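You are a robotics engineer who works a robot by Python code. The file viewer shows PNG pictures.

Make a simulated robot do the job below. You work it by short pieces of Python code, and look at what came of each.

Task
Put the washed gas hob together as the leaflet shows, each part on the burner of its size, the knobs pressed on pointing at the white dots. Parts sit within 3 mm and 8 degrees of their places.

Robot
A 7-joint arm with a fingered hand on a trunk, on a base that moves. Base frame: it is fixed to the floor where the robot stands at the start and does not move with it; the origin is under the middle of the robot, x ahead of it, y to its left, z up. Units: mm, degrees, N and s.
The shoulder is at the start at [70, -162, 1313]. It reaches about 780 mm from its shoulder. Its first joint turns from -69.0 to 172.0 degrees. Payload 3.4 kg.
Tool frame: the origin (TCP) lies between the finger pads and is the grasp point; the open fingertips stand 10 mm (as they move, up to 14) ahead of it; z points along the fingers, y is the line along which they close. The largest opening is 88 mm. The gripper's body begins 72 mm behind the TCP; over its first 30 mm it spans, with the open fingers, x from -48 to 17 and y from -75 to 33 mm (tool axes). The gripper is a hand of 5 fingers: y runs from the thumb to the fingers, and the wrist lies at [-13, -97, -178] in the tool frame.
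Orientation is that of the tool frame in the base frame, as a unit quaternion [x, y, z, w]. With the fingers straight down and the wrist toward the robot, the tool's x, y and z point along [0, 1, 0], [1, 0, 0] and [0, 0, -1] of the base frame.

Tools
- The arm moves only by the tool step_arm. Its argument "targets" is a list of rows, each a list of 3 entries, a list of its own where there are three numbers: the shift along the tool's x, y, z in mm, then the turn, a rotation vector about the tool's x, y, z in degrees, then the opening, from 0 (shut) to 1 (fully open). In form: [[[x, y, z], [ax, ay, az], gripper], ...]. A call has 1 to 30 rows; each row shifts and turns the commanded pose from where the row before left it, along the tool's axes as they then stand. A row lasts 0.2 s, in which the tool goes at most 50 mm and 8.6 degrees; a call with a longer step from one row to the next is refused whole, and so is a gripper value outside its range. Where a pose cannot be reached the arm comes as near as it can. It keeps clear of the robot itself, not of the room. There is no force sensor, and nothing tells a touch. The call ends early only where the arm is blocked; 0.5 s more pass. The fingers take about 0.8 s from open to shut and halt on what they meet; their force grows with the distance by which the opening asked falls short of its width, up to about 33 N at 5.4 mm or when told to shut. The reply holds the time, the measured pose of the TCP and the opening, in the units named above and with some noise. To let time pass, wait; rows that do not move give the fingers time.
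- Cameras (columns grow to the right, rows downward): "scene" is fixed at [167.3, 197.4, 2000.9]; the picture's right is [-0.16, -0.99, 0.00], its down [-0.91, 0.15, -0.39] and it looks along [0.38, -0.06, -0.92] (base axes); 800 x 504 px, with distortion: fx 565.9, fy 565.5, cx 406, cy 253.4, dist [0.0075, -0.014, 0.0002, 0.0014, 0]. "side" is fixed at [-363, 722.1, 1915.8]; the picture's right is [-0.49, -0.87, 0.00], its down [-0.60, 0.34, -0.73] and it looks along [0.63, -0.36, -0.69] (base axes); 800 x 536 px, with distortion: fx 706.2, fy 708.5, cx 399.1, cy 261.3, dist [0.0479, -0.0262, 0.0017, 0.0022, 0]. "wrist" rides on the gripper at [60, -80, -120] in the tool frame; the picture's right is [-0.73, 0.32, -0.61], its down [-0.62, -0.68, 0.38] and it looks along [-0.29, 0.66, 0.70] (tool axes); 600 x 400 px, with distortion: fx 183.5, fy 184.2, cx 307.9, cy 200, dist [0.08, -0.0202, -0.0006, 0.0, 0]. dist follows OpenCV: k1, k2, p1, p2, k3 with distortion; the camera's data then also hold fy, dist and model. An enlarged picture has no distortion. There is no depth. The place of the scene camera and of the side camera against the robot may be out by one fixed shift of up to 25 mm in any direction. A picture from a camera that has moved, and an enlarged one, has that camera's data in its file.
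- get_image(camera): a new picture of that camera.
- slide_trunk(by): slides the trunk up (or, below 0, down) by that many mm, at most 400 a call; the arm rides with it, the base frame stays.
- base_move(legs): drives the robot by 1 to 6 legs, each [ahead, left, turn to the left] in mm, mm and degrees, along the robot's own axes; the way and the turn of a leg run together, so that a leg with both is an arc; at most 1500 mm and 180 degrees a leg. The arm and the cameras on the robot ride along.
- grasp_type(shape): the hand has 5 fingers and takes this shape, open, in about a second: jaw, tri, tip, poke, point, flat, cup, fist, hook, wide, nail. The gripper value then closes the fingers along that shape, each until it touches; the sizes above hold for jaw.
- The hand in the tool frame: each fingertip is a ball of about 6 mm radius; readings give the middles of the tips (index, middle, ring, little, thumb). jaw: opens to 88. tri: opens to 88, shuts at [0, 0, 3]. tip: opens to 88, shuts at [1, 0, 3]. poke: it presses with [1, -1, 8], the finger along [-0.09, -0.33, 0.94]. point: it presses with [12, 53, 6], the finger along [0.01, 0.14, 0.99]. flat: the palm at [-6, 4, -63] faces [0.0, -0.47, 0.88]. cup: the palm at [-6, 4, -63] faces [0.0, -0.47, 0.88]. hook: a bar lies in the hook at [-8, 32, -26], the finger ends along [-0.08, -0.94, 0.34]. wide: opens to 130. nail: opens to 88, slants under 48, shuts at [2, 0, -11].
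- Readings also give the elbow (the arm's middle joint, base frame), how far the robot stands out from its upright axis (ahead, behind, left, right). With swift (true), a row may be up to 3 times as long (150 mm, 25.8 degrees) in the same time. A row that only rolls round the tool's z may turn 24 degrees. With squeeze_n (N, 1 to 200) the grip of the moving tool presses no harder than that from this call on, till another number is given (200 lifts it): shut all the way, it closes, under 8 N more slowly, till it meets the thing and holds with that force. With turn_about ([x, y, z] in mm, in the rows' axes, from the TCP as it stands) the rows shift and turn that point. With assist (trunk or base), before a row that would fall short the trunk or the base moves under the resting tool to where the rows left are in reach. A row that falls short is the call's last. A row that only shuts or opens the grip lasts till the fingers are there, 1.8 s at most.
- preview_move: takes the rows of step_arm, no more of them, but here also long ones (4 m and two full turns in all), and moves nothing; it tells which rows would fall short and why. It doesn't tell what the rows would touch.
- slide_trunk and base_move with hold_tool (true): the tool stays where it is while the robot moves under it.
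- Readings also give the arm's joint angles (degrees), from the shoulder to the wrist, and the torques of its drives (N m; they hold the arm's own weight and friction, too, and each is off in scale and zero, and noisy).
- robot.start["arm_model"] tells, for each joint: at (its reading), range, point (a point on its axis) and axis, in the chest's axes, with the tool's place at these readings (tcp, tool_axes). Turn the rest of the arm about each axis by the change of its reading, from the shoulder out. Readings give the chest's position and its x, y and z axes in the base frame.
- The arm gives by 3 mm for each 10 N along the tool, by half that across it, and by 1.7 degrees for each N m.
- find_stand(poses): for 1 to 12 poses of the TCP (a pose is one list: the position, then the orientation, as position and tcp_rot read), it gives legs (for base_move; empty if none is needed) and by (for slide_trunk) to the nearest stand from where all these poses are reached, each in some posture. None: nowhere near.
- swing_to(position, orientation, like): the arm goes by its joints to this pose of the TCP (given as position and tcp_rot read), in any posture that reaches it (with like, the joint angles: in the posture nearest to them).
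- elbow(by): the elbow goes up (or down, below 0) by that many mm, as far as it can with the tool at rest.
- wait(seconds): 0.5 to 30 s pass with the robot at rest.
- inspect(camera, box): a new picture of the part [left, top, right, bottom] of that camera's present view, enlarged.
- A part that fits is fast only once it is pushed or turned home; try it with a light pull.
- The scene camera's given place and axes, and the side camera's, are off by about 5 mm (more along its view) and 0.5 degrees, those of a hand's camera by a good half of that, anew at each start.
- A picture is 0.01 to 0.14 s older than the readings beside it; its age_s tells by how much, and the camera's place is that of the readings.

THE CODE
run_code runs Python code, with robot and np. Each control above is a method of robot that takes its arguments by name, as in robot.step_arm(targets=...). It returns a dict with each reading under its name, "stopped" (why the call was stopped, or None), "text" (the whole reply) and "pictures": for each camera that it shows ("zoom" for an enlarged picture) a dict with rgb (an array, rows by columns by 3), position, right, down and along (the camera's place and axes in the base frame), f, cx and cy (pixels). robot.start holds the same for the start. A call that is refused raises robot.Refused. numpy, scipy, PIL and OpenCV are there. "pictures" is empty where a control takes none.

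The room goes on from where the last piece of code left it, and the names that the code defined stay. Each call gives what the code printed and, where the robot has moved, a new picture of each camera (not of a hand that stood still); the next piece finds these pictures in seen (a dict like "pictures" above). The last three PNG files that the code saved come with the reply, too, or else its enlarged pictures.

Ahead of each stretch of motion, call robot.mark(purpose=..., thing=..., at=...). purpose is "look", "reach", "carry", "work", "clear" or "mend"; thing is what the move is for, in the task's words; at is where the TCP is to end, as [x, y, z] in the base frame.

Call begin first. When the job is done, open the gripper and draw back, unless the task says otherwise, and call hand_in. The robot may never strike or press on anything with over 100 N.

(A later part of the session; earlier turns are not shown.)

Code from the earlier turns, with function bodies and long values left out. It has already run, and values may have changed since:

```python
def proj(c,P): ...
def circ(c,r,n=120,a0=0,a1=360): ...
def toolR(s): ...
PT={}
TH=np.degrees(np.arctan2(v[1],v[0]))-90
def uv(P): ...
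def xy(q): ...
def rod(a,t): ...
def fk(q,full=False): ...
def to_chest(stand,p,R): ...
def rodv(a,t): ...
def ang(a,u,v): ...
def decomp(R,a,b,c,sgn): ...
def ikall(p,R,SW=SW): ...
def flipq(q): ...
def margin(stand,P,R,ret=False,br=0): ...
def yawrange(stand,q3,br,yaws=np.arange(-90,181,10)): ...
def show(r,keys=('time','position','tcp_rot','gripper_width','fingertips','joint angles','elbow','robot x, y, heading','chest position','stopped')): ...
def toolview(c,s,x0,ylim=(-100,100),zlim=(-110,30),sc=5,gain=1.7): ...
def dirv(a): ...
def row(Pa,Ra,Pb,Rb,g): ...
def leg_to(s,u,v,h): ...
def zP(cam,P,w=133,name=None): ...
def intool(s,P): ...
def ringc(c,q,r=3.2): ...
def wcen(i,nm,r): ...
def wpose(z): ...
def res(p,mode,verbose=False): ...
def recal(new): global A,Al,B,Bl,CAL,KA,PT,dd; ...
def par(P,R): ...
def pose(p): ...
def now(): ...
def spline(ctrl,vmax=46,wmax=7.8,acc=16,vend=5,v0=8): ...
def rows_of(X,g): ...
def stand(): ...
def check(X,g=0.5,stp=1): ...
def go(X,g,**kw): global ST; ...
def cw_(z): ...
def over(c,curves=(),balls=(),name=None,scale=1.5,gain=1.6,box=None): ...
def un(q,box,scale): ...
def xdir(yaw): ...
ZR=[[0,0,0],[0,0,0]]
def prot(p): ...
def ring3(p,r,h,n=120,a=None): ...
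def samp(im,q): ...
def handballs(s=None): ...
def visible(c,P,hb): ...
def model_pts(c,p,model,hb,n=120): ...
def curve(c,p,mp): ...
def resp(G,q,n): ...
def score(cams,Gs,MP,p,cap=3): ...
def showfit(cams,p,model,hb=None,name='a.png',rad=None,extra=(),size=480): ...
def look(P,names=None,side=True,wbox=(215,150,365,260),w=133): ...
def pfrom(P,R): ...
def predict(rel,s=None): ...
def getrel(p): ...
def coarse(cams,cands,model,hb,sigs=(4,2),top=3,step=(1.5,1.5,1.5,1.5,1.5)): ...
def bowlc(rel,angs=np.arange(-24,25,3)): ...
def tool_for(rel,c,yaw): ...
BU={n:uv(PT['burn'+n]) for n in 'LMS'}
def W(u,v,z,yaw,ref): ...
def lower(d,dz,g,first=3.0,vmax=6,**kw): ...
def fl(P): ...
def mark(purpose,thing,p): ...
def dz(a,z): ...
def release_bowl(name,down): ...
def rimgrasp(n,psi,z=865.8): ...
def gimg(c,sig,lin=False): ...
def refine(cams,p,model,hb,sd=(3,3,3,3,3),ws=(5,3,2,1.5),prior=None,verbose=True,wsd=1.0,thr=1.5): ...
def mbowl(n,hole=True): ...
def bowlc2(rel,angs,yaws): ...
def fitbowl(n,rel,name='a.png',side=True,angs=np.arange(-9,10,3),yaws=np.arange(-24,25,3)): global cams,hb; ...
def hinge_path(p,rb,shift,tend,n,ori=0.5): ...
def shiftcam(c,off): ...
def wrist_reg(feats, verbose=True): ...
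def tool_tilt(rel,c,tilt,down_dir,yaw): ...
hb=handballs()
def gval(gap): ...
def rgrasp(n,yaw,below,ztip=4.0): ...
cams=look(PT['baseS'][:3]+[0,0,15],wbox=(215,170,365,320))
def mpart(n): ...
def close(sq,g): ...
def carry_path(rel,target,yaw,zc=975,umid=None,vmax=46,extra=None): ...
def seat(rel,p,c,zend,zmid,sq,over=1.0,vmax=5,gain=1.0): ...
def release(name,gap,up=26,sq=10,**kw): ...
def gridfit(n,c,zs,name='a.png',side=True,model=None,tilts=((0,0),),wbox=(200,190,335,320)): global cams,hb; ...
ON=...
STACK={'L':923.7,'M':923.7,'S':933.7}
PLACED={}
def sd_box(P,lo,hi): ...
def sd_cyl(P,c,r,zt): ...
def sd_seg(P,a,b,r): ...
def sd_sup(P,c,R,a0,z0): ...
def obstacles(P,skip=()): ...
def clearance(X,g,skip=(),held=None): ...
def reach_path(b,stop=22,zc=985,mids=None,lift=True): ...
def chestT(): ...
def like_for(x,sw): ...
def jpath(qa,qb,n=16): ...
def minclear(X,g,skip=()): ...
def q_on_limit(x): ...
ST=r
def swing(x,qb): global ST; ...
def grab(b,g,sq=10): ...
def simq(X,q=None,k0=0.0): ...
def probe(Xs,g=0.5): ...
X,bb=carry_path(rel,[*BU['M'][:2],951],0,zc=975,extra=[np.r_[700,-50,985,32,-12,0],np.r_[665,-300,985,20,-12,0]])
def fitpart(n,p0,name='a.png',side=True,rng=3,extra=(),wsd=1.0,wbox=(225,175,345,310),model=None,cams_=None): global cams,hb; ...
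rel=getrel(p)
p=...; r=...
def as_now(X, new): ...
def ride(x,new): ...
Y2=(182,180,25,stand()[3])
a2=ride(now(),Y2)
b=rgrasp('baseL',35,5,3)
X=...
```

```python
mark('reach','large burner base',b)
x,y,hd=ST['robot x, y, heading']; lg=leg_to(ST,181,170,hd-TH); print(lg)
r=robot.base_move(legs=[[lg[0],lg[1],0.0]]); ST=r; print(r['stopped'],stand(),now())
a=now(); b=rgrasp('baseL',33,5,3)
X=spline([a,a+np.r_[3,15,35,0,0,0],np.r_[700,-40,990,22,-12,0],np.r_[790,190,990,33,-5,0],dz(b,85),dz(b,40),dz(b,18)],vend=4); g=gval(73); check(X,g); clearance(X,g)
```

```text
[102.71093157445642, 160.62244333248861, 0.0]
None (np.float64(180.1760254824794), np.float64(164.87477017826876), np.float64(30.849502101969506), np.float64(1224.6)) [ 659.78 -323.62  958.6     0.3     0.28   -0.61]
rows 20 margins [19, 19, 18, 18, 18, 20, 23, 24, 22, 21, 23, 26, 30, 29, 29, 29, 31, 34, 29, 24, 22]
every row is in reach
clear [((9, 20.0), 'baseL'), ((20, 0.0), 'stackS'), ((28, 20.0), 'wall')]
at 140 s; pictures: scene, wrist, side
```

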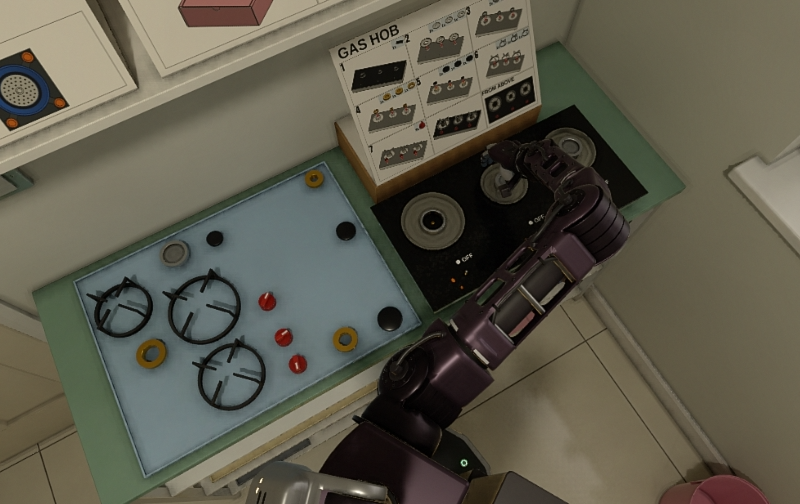

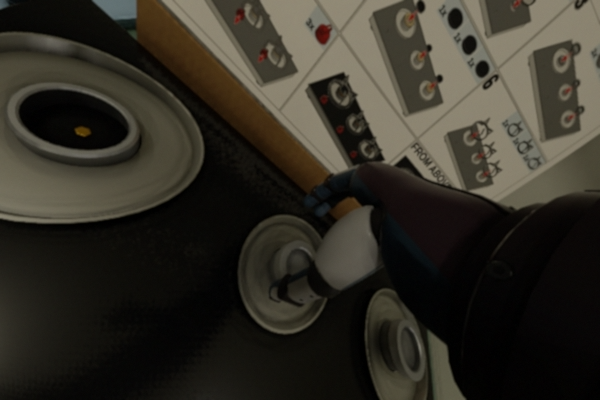

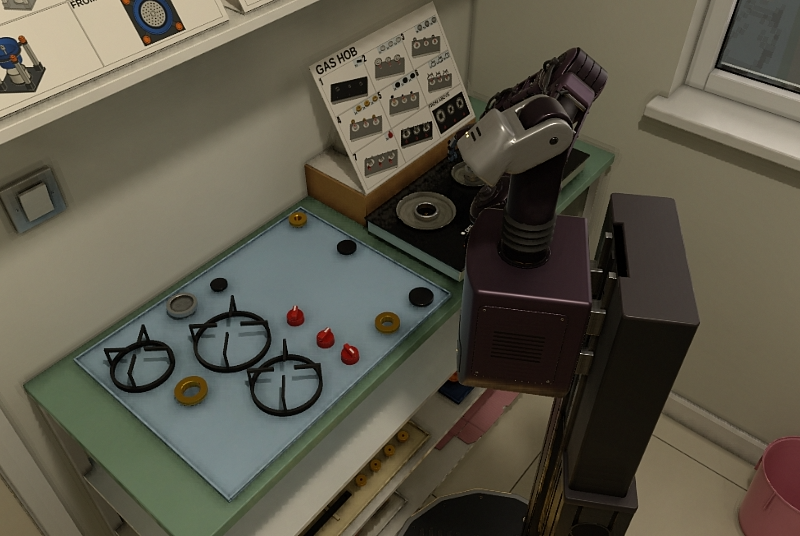

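```python
r=go(X,g); print(uv(r['elbow']))
cams=look(PT['baseL'][:3],wbox=(215,170,365,320)); hb=handballs(); p=fitpart('baseL',np.r_[uv(PT['baseL']),0,0],cams_=cams,rng=1.2)
```

```text
t 145.7 at [880.21 342.22 891.1   33.     0.11  -0.04] err [ 0.58 -1.67 -3.03 -0.    0.11 -0.04] w 70.4 q [60.4, 22.3, -49.4, 44.6, 43.1, -52.2, 13.7]
tips [[7.2, 41.6, 2.7], [-7.9, 41.6, 4.1], [0.3, -41.8, 1.7]]
[ 598.53  116.09 1092.5 ]
fit [880.06 343.19 878.22  -0.17  -0.21] wrist off [-1.55 -0.17  2.17] [(54, 55, 0.2), (239, 267, 0.17), (165, 195, 0.28)]
at 146 s; pictures: scene, wrist, side, a.png
```

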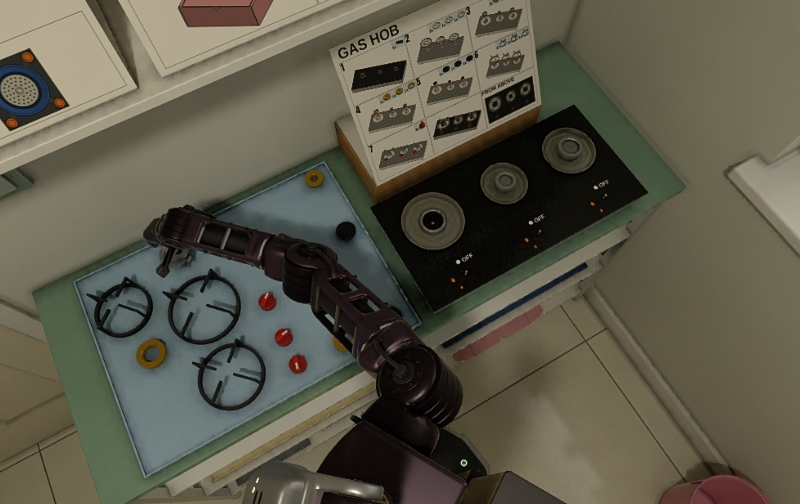

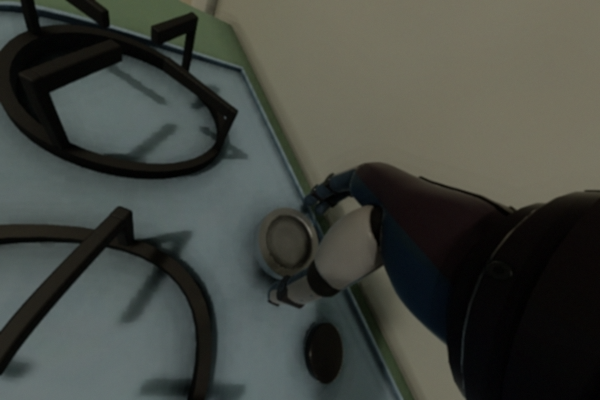

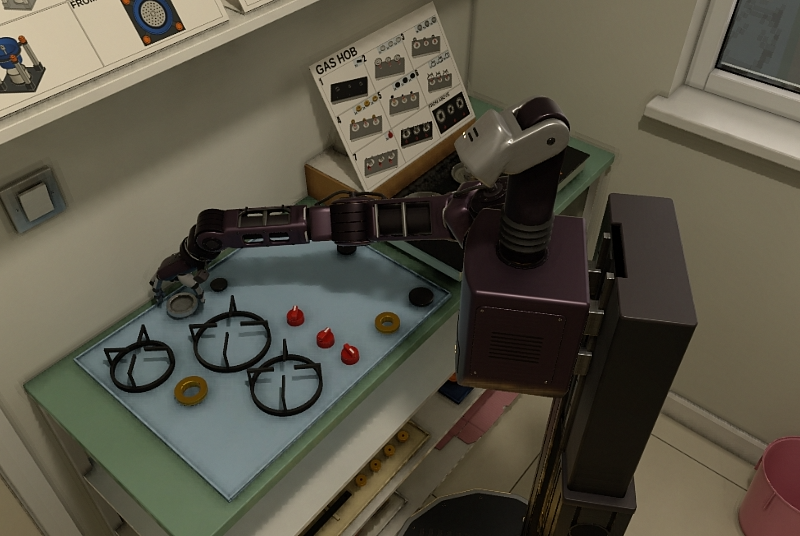

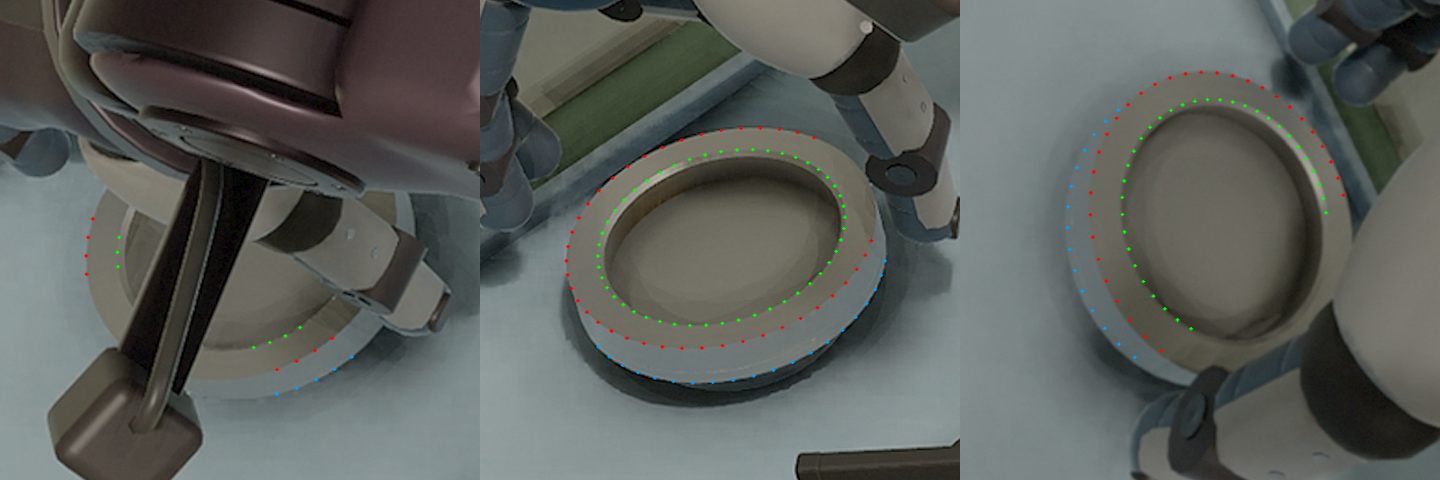

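```python
r=grab(dz(b,0.5),gval(73),12)
p=fitpart('baseL',np.r_[uv(PT['baseL']),0,0],name='b.png'); rel=getrel(p); print(rel[0],rel[1][:,2])
X,bb=carry_path(rel,[*BU['L'][:2],951],42,zc=975,extra=[np.r_[790,150,980,40,-5,0],np.r_[690,-40,985,45,-8,0]]); check(X,0); clearance(X,gval(54),skip=['baseL'],held=np.array([[0,0,8,30.]]))
assert ST['gripper_width']>45
mark('carry','large burner base',dz(bb,-17.5)); r=go(X,0,squeeze_n=12); print(uv(r['elbow']))
p=fitpart('baseL',predict(rel),extra=[circ(PT['burnL']+[0,0,13.5],27,30)]); print(predict(rel),BU['L']); rel=getrel(p); print(rel[0],rel[1][:,2])
```

```text
t 148.3 at [879.09 343.49 875.9   33.     0.11  -0.04] err  w 52.9 q [60.0, 20.9, -49.3, 41.5, 43.0, -49.8, 12.5]
tips [[5.9, 33.0, 3.7], [-7.5, 31.9, 3.0], [-0.5, -33.8, 2.9]]
fit [880.39 343.79 878.22  -0.26  -0.17] wrist off [-0.8  -0.1   1.13] [(53, 54, 0.25), (186, 197, 0.18), (128, 144, 0.27)]
[-0.46  1.24 -2.32] [ 0. -0. -1.]
rows 17 margins [21, 24, 30, 33, 31, 31, 33, 34, 35, 31, 28, 26, 30, 26, 23, 21, 20, 20]
every row is in reach
clear [((-13, 17.0), 'stackL'), ((3, 17.0), 'hob'), ((28, 0.0), 'wall')]
t 153.0 at [ 650.26 -167.02  947.5    42.18   -0.14    0.39] err [-0.42 -0.24 -1.19  0.18 -0.25  0.11] w 52.5 q [68.2, 119.6, -102.2, 99.7, 136.0, -32.1, -63.6]
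tips [[5.9, 33.0, 3.7], [-7.1, 32.0, 4.3], [-0.5, -33.8, 2.9]]
[ 362.69 -241.97 1262.9 ]
fit [ 649.47 -166.69  947.72   -0.98   -0.34] wrist off [ 0.28 -0.53  1.06] [(138, 174, 0.23), (218, 255, 0.26), (120, 147, 0.26)]
[ 651.5  -166.54  949.82    0.25   -0.11] [ 651.93 -166.29  907.61]
[ 0.77 -0.37 -0.22] [ 0.02  0.01 -1.  ]
at 153 s; pictures: scene, wrist, side, b.png, a.png
```

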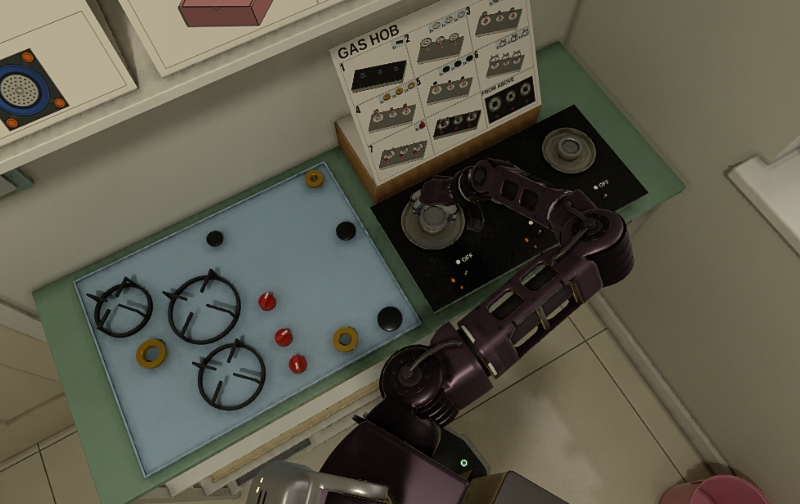

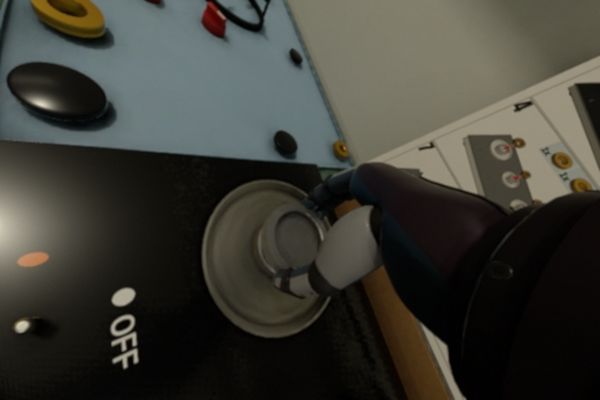

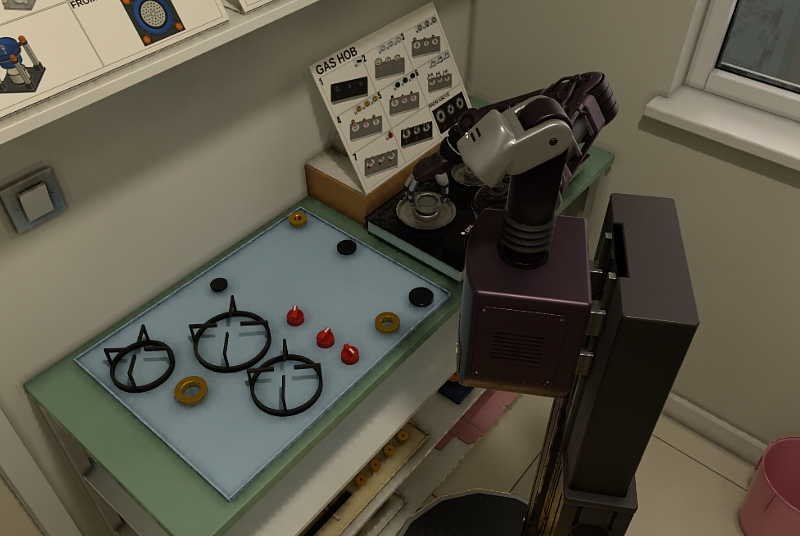

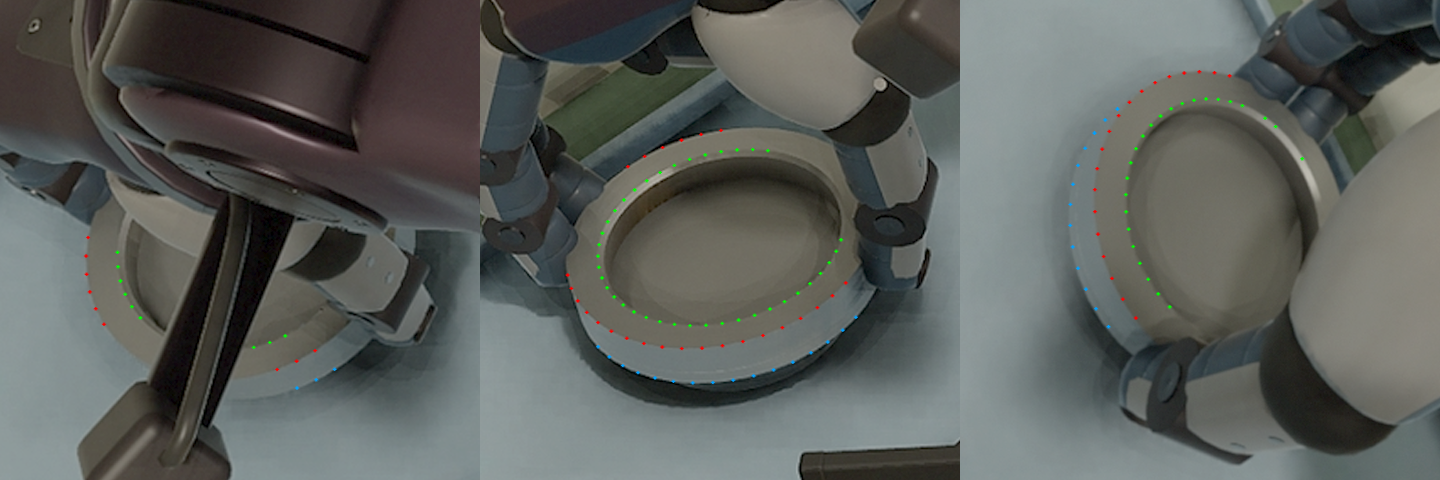

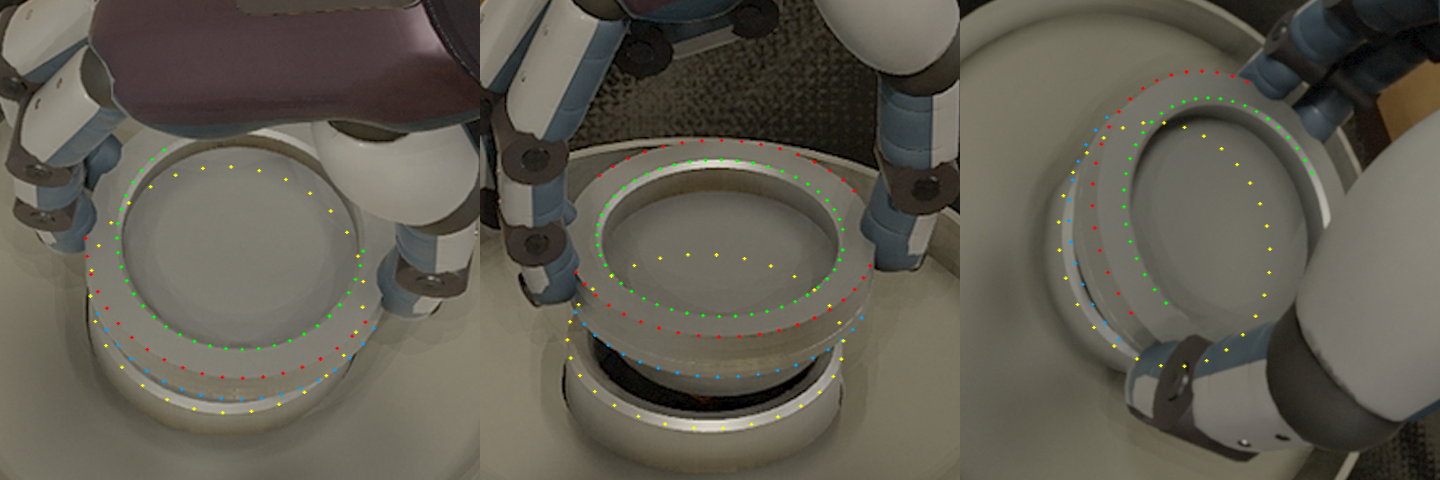

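```python
r=seat(rel,p,BU['L'],933.7,947.5,12,over=0.8)
p=fitpart('baseL',np.r_[BU['L'][:2],934,0,0],rng=2.4); print(predict(rel),BU['L'])
if p[2]<935 and np.hypot(*p[3:])<2.5:
    r=release('large burner base',73); ON['baseL']=False; STACK['L']=933.7
    p=fitpart('baseL',np.r_[BU['L'][:2],933.7,0,0],rng=1.8,name='b.png',wbox=(200,190,335,320)); SEAT={'baseL':p}
```

```text
corr [ 2.45  0.4  -0.23  0.   -0.41  0.95]
t 154.3 at [ 653.53 -164.29  932.8    41.92   -0.53    1.19] err [ 0.82  2.32  0.13 -0.25  0.02 -0.15] w 52.5 q [71.1, 117.9, -106.0, 97.7, 137.7, -31.7, -65.6]
tips [[6.6, 31.7, 3.9], [-7.1, 32.0, 4.3], [0.7, -32.6, 3.7]]
[-0.58, 3.66, 4.79, 0.04, 0.42, 0.1, 0.11]
fit [ 651.63 -165.15  935.21   -0.61   -0.47] wrist off [ 0.45 -0.87  0.35] [(143, 162, 0.27), (215, 247, 0.26), (119, 140, 0.22)]
[ 652.74 -163.97  933.03   -0.12   -0.09] [ 651.93 -166.29  907.61]
at 154 s; pictures: scene, wrist, side, a.png
```

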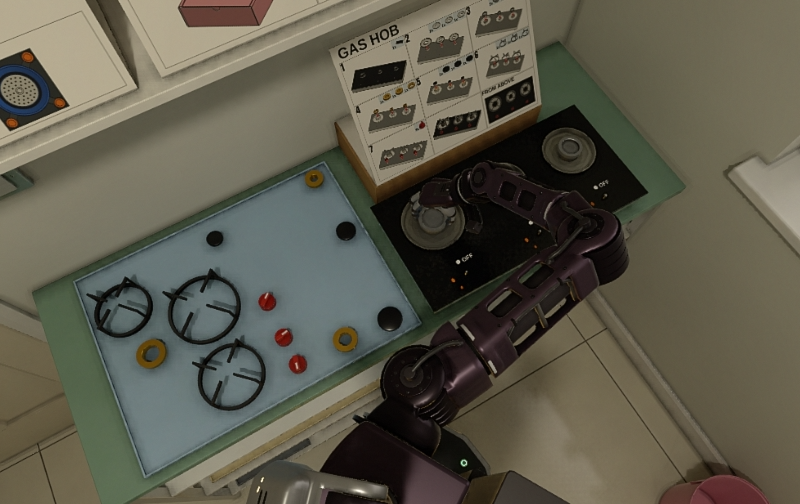

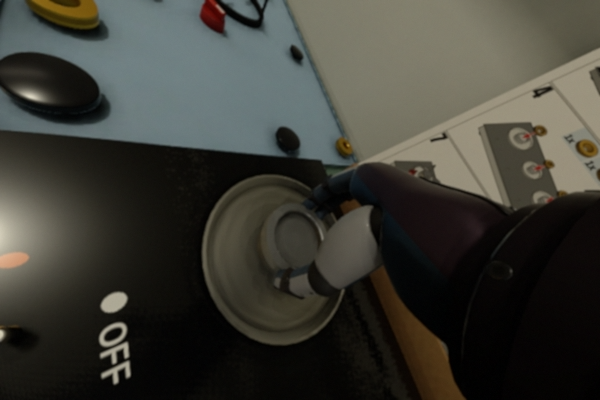

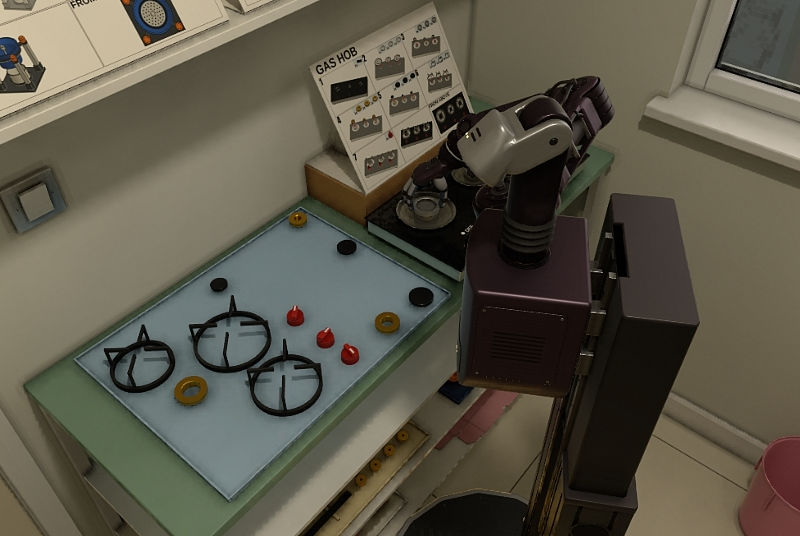

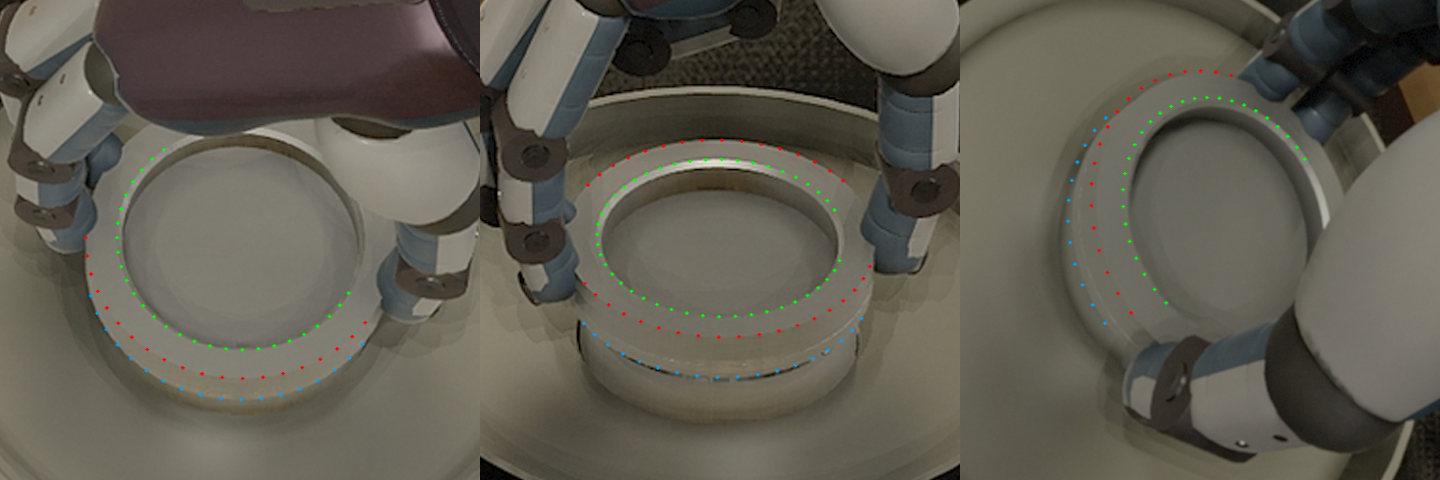

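```python
def release(name,gap,up=26,sq=10,down=0.0):
    a=now(); mark('clear',name,dz(a,up)); g=gval(gap); d=dz(a,-down)
    X=np.array([d,d,dz(d,1),dz(a,6),dz(a,up*0.62),dz(a,up)]); rw=rows_of(X,g); rw[0]=ZR+[g]
    if down>0: rw=rows_of(np.array([a,d]),0)+rw
    return go(rw,None,squeeze_n=sq)
r=release('large burner base',73,down=1.8,sq=12); ON['baseL']=False; STACK['L']=933.7
p=fitpart('baseL',np.r_[BU['L'][:2],933.7,0,0],rng=1.8,name='b.png',wbox=(200,190,335,320)); SEAT={'baseL':p,'baseS':np.r_[651.17,-346.76,933.72,0,0],'baseM':np.r_[650.72,-516.2,933.78,0,0]}
for yaw in (40,60,75,90,105,120):
    b=rgrasp('crownL',yaw,4.5,3); print(yaw,round(margin(stand(),*pose(b),br=1))); clearance(np.array([dz(b,40),dz(b,20),b]),gval(71),skip=['crownL'])
```

```text
t 156.6 at [ 653.13 -164.78  961.3    41.92   -0.53    1.19] err  w 72.1 q [68.2, 120.2, -100.0, 99.6, 136.0, -34.5, -62.0]
tips [[7.3, 41.2, 3.4], [-7.2, 42.7, 3.5], [0.3, -42.1, 1.5]]
fit [ 652.03 -165.61  933.94   -0.16   -0.19] wrist off [-0.18 -1.41  1.96] [(247, 274, 0.24), (259, 288, 0.18), (168, 193, 0.26)]
40 27
clear [((17, 2.0), 'supS')]
60 39
clear [((22, 1.0), 'supL'), ((27, 2.0), 'supS')]
75 44
clear [((16, 1.5), 'supL')]
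90 39
clear [((11, 2.0), 'supL')]
105 26
clear [((8, 2.0), 'supL')]
120 -1
clear [((9, 2.0), 'supL')]
at 157 s; pictures: scene, wrist, side, b.png
```

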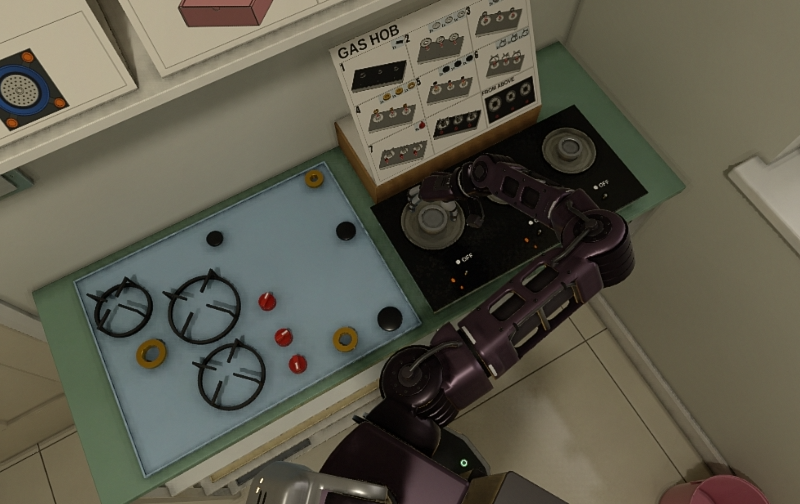

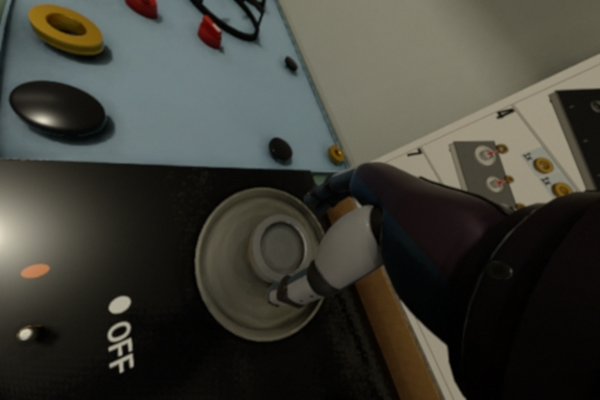

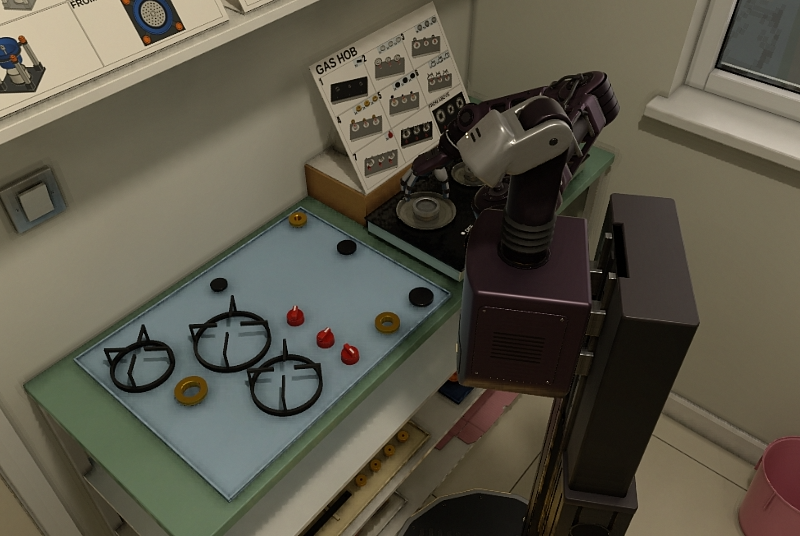

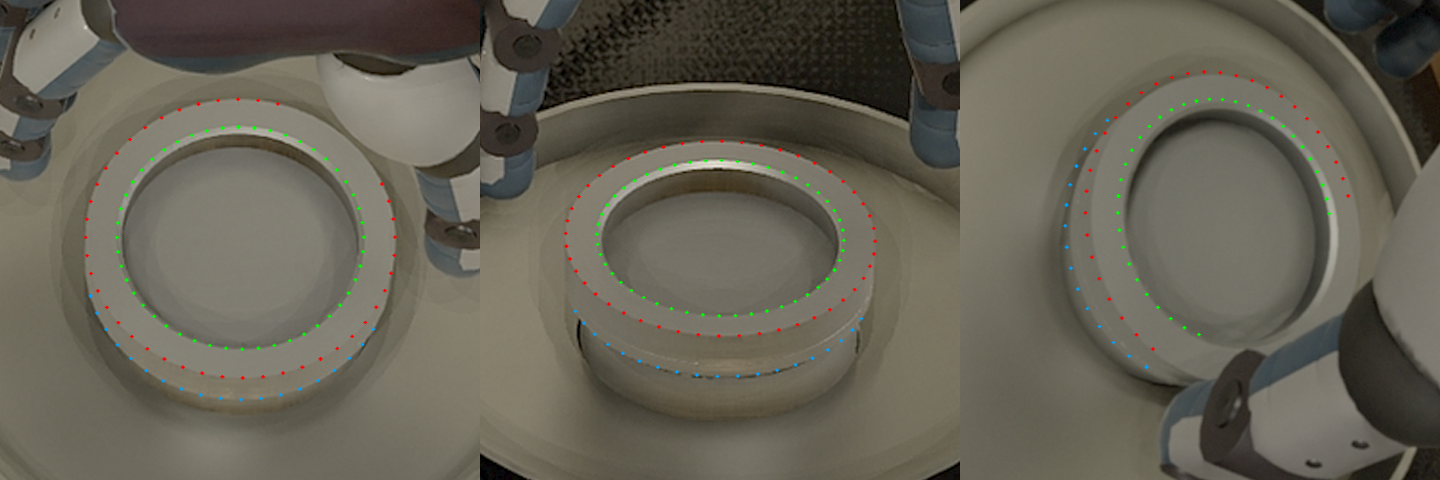

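```python
import inspect as _i
names=['now','stand','pose','par','dz','dirv','xdir','spline','rows_of','go','check','clearance','margin','mark','rgrasp','reach_path','grab','fitpart','mpart','getrel','predict','tool_for','carry_path','seat','release','look','zP','gval','handballs','probe','as_now','ride','leg_to','swing']
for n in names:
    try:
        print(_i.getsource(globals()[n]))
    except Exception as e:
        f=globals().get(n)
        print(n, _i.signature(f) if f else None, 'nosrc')
print(now(), stand())
print(ON, STACK, PLACED)
```

```text
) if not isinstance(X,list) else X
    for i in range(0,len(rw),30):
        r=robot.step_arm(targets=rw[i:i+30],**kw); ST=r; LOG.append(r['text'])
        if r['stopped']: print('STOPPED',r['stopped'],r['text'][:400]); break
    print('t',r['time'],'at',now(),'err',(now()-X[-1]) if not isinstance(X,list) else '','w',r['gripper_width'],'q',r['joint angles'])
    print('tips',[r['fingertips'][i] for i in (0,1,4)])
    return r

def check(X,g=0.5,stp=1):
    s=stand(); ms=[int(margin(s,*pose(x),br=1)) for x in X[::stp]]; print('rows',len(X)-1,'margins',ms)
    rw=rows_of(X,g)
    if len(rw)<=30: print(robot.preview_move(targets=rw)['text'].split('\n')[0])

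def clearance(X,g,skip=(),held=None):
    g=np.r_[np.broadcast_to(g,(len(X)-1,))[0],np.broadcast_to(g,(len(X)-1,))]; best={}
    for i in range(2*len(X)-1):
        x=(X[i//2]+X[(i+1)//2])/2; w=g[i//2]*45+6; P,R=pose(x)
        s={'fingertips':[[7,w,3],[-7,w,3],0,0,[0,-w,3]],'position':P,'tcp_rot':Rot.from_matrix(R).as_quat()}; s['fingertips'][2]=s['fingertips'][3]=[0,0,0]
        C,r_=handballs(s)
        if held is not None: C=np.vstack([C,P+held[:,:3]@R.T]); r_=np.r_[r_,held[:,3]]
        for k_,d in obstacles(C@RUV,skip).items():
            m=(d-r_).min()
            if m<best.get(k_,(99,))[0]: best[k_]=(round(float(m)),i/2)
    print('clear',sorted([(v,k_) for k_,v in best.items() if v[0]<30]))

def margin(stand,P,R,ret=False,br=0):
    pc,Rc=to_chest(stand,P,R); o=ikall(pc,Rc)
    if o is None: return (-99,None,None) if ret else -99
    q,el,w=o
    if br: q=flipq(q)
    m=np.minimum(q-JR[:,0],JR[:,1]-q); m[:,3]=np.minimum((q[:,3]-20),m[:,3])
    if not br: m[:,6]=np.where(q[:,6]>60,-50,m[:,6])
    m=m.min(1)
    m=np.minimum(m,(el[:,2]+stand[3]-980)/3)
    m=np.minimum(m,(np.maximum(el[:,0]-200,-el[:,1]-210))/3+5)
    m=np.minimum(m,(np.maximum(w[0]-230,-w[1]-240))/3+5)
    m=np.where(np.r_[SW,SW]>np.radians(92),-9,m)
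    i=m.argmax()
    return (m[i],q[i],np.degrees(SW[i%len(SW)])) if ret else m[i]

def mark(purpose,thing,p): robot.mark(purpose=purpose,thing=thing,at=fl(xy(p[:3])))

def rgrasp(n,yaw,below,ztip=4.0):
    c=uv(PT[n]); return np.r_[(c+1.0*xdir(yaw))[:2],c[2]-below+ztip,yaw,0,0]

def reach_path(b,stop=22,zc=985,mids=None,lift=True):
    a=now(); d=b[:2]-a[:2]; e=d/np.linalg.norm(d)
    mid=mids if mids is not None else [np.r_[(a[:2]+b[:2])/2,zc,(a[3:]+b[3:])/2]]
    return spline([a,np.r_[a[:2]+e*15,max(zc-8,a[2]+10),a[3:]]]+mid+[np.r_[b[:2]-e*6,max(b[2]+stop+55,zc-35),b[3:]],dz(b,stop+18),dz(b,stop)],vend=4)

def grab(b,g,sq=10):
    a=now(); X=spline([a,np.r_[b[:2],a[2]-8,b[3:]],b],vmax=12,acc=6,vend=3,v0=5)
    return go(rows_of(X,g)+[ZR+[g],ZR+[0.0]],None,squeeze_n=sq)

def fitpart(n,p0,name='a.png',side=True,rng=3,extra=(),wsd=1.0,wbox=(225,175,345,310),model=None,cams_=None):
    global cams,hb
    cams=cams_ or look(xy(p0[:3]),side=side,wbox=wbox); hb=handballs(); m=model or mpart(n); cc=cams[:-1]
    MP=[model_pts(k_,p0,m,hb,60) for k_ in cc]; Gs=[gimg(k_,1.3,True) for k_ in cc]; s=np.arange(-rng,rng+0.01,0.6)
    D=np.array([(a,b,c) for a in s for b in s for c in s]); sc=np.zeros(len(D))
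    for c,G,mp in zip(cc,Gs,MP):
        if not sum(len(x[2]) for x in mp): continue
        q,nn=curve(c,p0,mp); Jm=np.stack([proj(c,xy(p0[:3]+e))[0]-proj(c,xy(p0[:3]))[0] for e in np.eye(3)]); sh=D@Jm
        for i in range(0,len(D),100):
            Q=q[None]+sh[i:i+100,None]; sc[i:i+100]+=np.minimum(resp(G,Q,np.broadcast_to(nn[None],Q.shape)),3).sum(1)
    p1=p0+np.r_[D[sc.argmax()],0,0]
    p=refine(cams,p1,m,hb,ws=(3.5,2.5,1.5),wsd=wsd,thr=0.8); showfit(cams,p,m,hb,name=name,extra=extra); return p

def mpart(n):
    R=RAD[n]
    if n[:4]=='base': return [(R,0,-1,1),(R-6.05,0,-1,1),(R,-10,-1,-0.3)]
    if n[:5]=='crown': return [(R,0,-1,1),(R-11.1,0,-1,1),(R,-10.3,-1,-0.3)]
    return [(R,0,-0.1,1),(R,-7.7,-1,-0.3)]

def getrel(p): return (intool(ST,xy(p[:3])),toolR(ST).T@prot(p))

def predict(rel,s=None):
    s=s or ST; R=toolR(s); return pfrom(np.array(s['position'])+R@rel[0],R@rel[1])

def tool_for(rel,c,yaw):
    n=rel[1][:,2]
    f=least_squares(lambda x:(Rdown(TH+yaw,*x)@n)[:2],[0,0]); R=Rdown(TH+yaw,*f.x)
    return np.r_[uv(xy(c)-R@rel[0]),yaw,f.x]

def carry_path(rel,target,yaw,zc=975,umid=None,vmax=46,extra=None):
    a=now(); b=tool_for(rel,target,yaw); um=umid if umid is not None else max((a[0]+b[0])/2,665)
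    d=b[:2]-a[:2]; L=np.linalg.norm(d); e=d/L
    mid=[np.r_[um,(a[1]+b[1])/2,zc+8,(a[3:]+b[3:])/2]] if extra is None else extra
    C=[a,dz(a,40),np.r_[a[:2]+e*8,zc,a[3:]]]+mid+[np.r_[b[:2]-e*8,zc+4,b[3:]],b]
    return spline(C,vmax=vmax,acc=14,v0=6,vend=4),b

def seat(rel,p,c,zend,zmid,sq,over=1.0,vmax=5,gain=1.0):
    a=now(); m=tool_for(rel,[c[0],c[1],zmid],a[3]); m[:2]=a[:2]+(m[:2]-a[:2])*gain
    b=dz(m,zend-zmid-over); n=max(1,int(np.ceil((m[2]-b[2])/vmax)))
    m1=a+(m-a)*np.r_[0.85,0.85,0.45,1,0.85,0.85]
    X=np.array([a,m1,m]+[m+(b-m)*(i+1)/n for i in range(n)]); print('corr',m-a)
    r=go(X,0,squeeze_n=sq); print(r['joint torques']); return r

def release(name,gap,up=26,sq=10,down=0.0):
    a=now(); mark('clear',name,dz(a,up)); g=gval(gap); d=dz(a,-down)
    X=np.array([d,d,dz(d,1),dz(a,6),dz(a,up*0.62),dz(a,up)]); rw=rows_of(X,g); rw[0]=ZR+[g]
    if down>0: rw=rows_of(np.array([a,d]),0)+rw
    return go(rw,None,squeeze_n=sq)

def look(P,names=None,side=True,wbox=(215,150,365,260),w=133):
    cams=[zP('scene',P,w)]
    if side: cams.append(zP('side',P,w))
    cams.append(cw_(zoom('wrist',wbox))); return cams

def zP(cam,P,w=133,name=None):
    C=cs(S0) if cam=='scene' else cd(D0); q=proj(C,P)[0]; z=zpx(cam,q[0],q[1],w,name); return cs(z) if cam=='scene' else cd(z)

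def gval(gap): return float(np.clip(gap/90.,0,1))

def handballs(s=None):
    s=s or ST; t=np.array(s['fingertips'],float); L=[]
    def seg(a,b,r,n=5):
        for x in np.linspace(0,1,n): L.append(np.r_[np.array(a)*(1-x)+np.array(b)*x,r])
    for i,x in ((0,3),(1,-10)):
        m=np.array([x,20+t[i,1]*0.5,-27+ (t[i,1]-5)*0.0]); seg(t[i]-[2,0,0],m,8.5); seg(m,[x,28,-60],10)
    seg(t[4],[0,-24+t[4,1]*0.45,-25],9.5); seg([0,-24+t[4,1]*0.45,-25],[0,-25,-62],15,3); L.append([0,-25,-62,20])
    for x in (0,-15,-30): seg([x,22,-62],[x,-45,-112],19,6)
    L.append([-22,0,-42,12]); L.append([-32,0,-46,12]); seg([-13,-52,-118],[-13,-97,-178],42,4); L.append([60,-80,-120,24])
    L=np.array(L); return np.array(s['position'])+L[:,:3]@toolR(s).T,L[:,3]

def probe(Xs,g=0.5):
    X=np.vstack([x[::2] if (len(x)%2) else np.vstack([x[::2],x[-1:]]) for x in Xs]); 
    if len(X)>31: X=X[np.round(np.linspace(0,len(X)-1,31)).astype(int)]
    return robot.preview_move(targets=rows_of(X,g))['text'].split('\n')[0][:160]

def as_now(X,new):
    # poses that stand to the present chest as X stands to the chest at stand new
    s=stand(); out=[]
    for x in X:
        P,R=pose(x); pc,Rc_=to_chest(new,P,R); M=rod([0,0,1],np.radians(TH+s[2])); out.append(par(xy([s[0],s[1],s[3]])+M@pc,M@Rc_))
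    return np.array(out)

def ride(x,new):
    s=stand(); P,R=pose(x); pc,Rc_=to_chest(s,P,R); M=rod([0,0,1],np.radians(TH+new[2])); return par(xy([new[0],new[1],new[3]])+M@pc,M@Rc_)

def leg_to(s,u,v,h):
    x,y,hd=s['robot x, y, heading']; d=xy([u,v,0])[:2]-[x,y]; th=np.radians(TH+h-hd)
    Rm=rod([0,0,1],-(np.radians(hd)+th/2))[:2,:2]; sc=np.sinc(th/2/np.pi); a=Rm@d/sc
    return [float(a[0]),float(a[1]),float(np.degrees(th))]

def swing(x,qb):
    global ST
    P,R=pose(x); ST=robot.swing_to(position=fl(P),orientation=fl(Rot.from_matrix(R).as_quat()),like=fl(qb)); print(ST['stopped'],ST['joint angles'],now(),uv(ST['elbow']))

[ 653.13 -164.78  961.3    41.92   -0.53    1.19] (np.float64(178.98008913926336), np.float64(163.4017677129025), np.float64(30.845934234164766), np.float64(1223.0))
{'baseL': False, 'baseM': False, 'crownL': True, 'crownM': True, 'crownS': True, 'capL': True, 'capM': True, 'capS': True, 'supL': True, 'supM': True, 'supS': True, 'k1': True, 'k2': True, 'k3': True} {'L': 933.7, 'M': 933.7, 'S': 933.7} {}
at 157 s; pictures: none, as the robot has not moved
```

```python
b=rgrasp('crownL',60,4.5,3); print(b)
X=reach_path(b,20,mids=[np.r_[700,-40,990,45,-12,0],np.r_[712,200,995,54,-8,0]])
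print(np.round(X)); check(X,gval(71)); clearance(X,gval(71),skip=('crownL',))
```

```text
[699.74 463.19 869.95  60.     0.     0.  ]
[[ 653. -165.  961.   42.   -1.    1.]
 [ 656. -152.  969.   42.   -1.    1.]
 [ 664. -125.  977.   43.   -3.    1.]
 [ 677.  -84.  983.   44.   -6.    1.]
 [ 688.  -41.  987.   45.   -8.    0.]
 [ 696.    2.  989.   47.   -9.    0.]
 [ 701.   46.  991.   48.  -10.    0.]
 [ 705.   91.  991.   50.   -9.    0.]
 [ 707.  135.  990.   51.   -9.    0.]
 [ 708.  179.  988.   53.   -8.    0.]
 [ 708.  224.  985.   54.   -7.    0.]
 [ 707.  268.  980.   55.   -6.    0.]
 [ 706.  312.  973.   57.   -4.    0.]
 [ 704.  355.  965.   58.   -3.    0.]
 [ 702.  398.  953.   59.   -2.    0.]
 [ 701.  435.  938.   59.   -1.    0.]
 [ 700.  457.  917.   60.   -0.    0.]
 [ 700.  463.  899.   60.   -0.    0.]
 [ 700.  463.  890.   60.    0.    0.]]
rows 18 margins [21, 22, 23, 26, 29, 26, 24, 22, 22, 23, 25, 28, 31, 31, 31, 32, 34, 36, 37]
every row is in reach
clear [((16, 15.5), 'supL'), ((17, 0.0), 'stackL')]
at 157 s; pictures: scene, wrist, side
```

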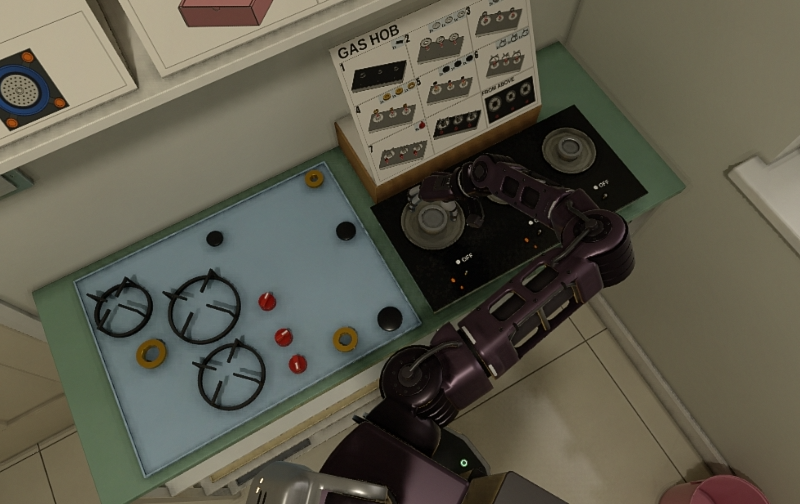

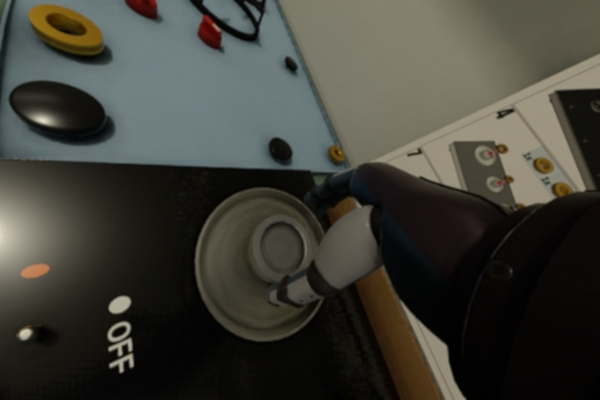

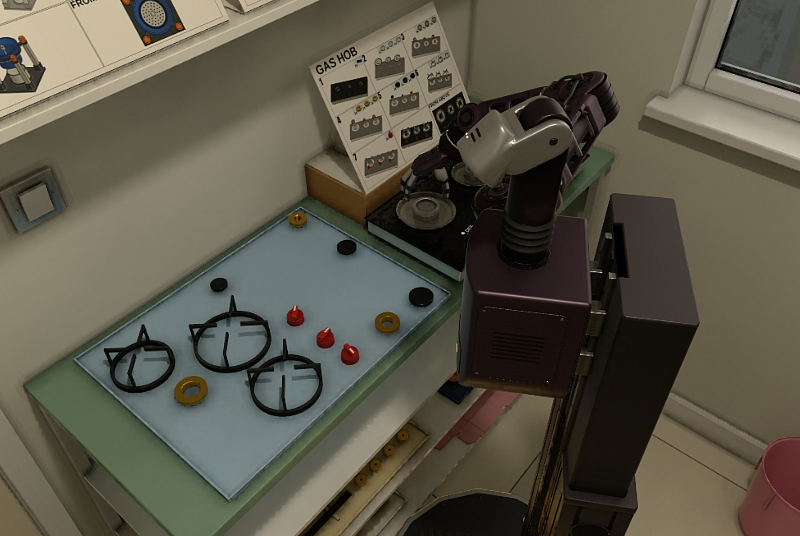

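```python
mark('reach','large brass crown',b)
X=reach_path(b,20,mids=[np.r_[700,-40,995,45,-12,0],np.r_[712,200,1005,54,-8,0]])
go(X,gval(71))
p0=np.r_[uv(PT['crownL']),0,0]
p=fitpart('crownL',p0); print(p, p0)
```

```text
t 161.4 at [700.31 463.51 889.    59.84  -0.09   0.35] err [ 0.58  0.31 -0.95 -0.16 -0.09  0.35] w 68.3 q [53.5, 19.4, -59.4, 76.1, 41.6, -60.1, 19.0]
tips [[7.8, 40.2, 2.4], [-7.3, 41.2, 3.3], [0.3, -42.1, 1.5]]
fit [700.77 462.67 871.55  -0.47  -0.12] wrist off [ 0.89  0.52 -1.35] [(29, 47, 0.27), (249, 289, 0.3), (121, 205, 0.35)]
[700.77 462.67 871.55  -0.47  -0.12] [700.6  462.69 871.45   0.     0.  ]
at 161 s; pictures: scene, wrist, side, a.png
```

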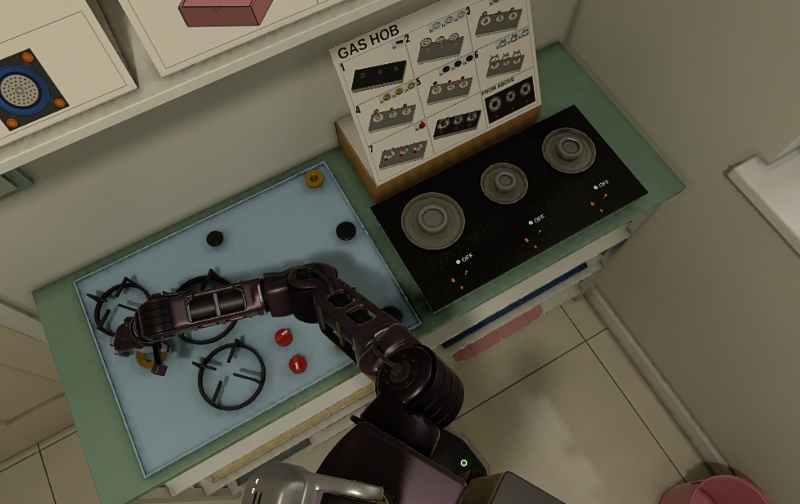

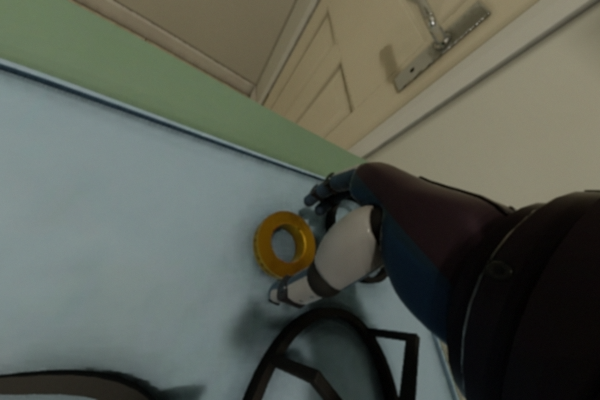

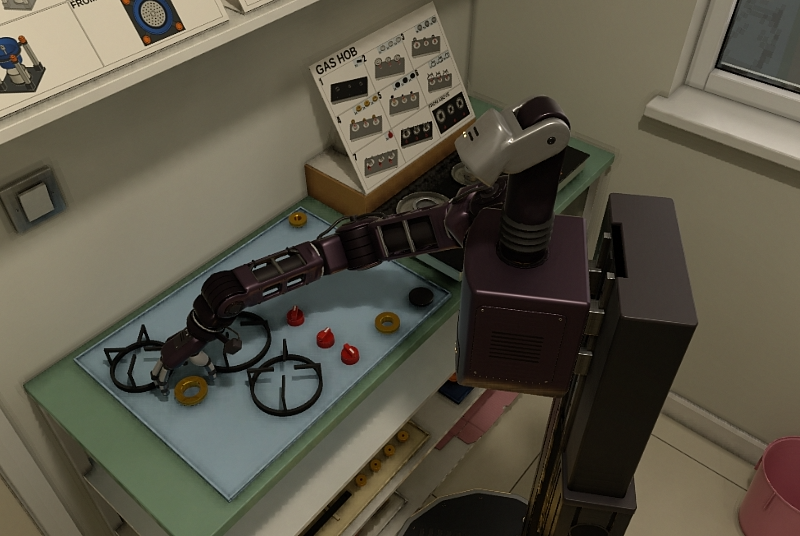

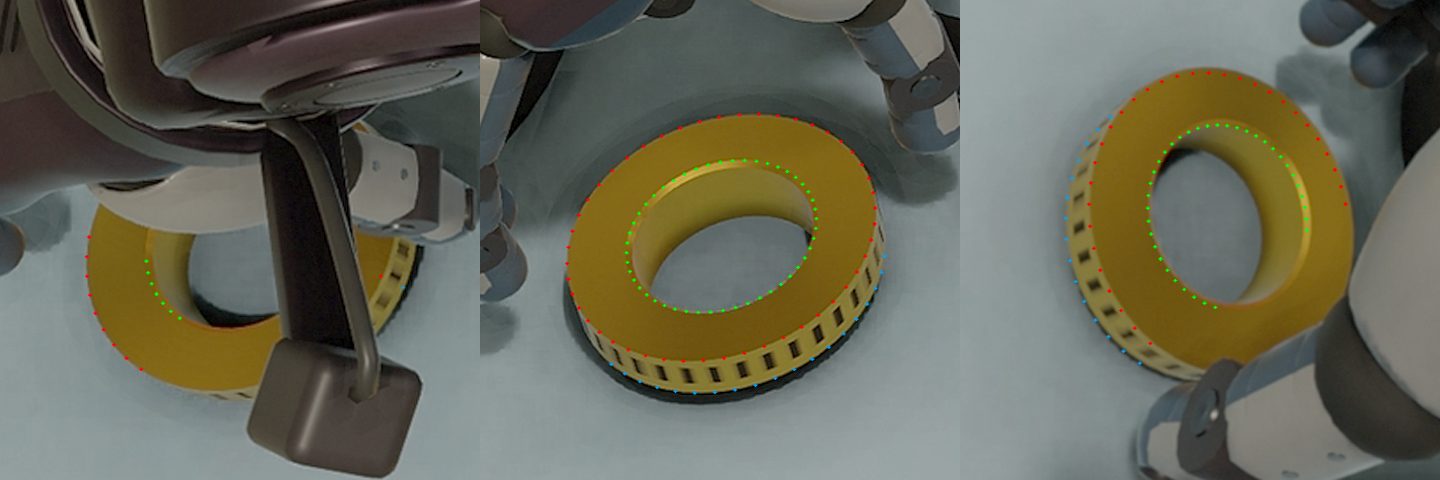

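```python
def tipsw(s=None):
    s=s or ST; return np.array(s['position'])+np.array(s['fingertips'],float)[[0,1,4]]@toolR(s).T
def showtips(cams,name='b.png',s=None):
    from PIL import Image,ImageDraw
    T=tipsw(s); ims=[]
    for c in cams:
        im=Image.fromarray(c['rgb']).convert('RGB'); d=ImageDraw.Draw(im)
        for t in T:
            q=proj(c,t)[0]; e=np.array(c['right']); r=np.linalg.norm(proj(c,t+6*e)[0]-q)
            d.ellipse([q[0]-r,q[1]-r,q[0]+r,q[1]+r],outline=(255,0,0))
        ims.append(im.resize((int(im.width*600/im.height),600)))
    W=sum(i.width for i in ims); M=Image.new('RGB',(W,600)); x=0
    for i in ims: M.paste(i,(x,0)); x+=i.width
    M.save(name)
c2=[zP('scene',np.array(ST['position']),80),zP('side',np.array(ST['position']),80)]
showtips(c2)
```

```text
at 161 s; pictures: b.png
```

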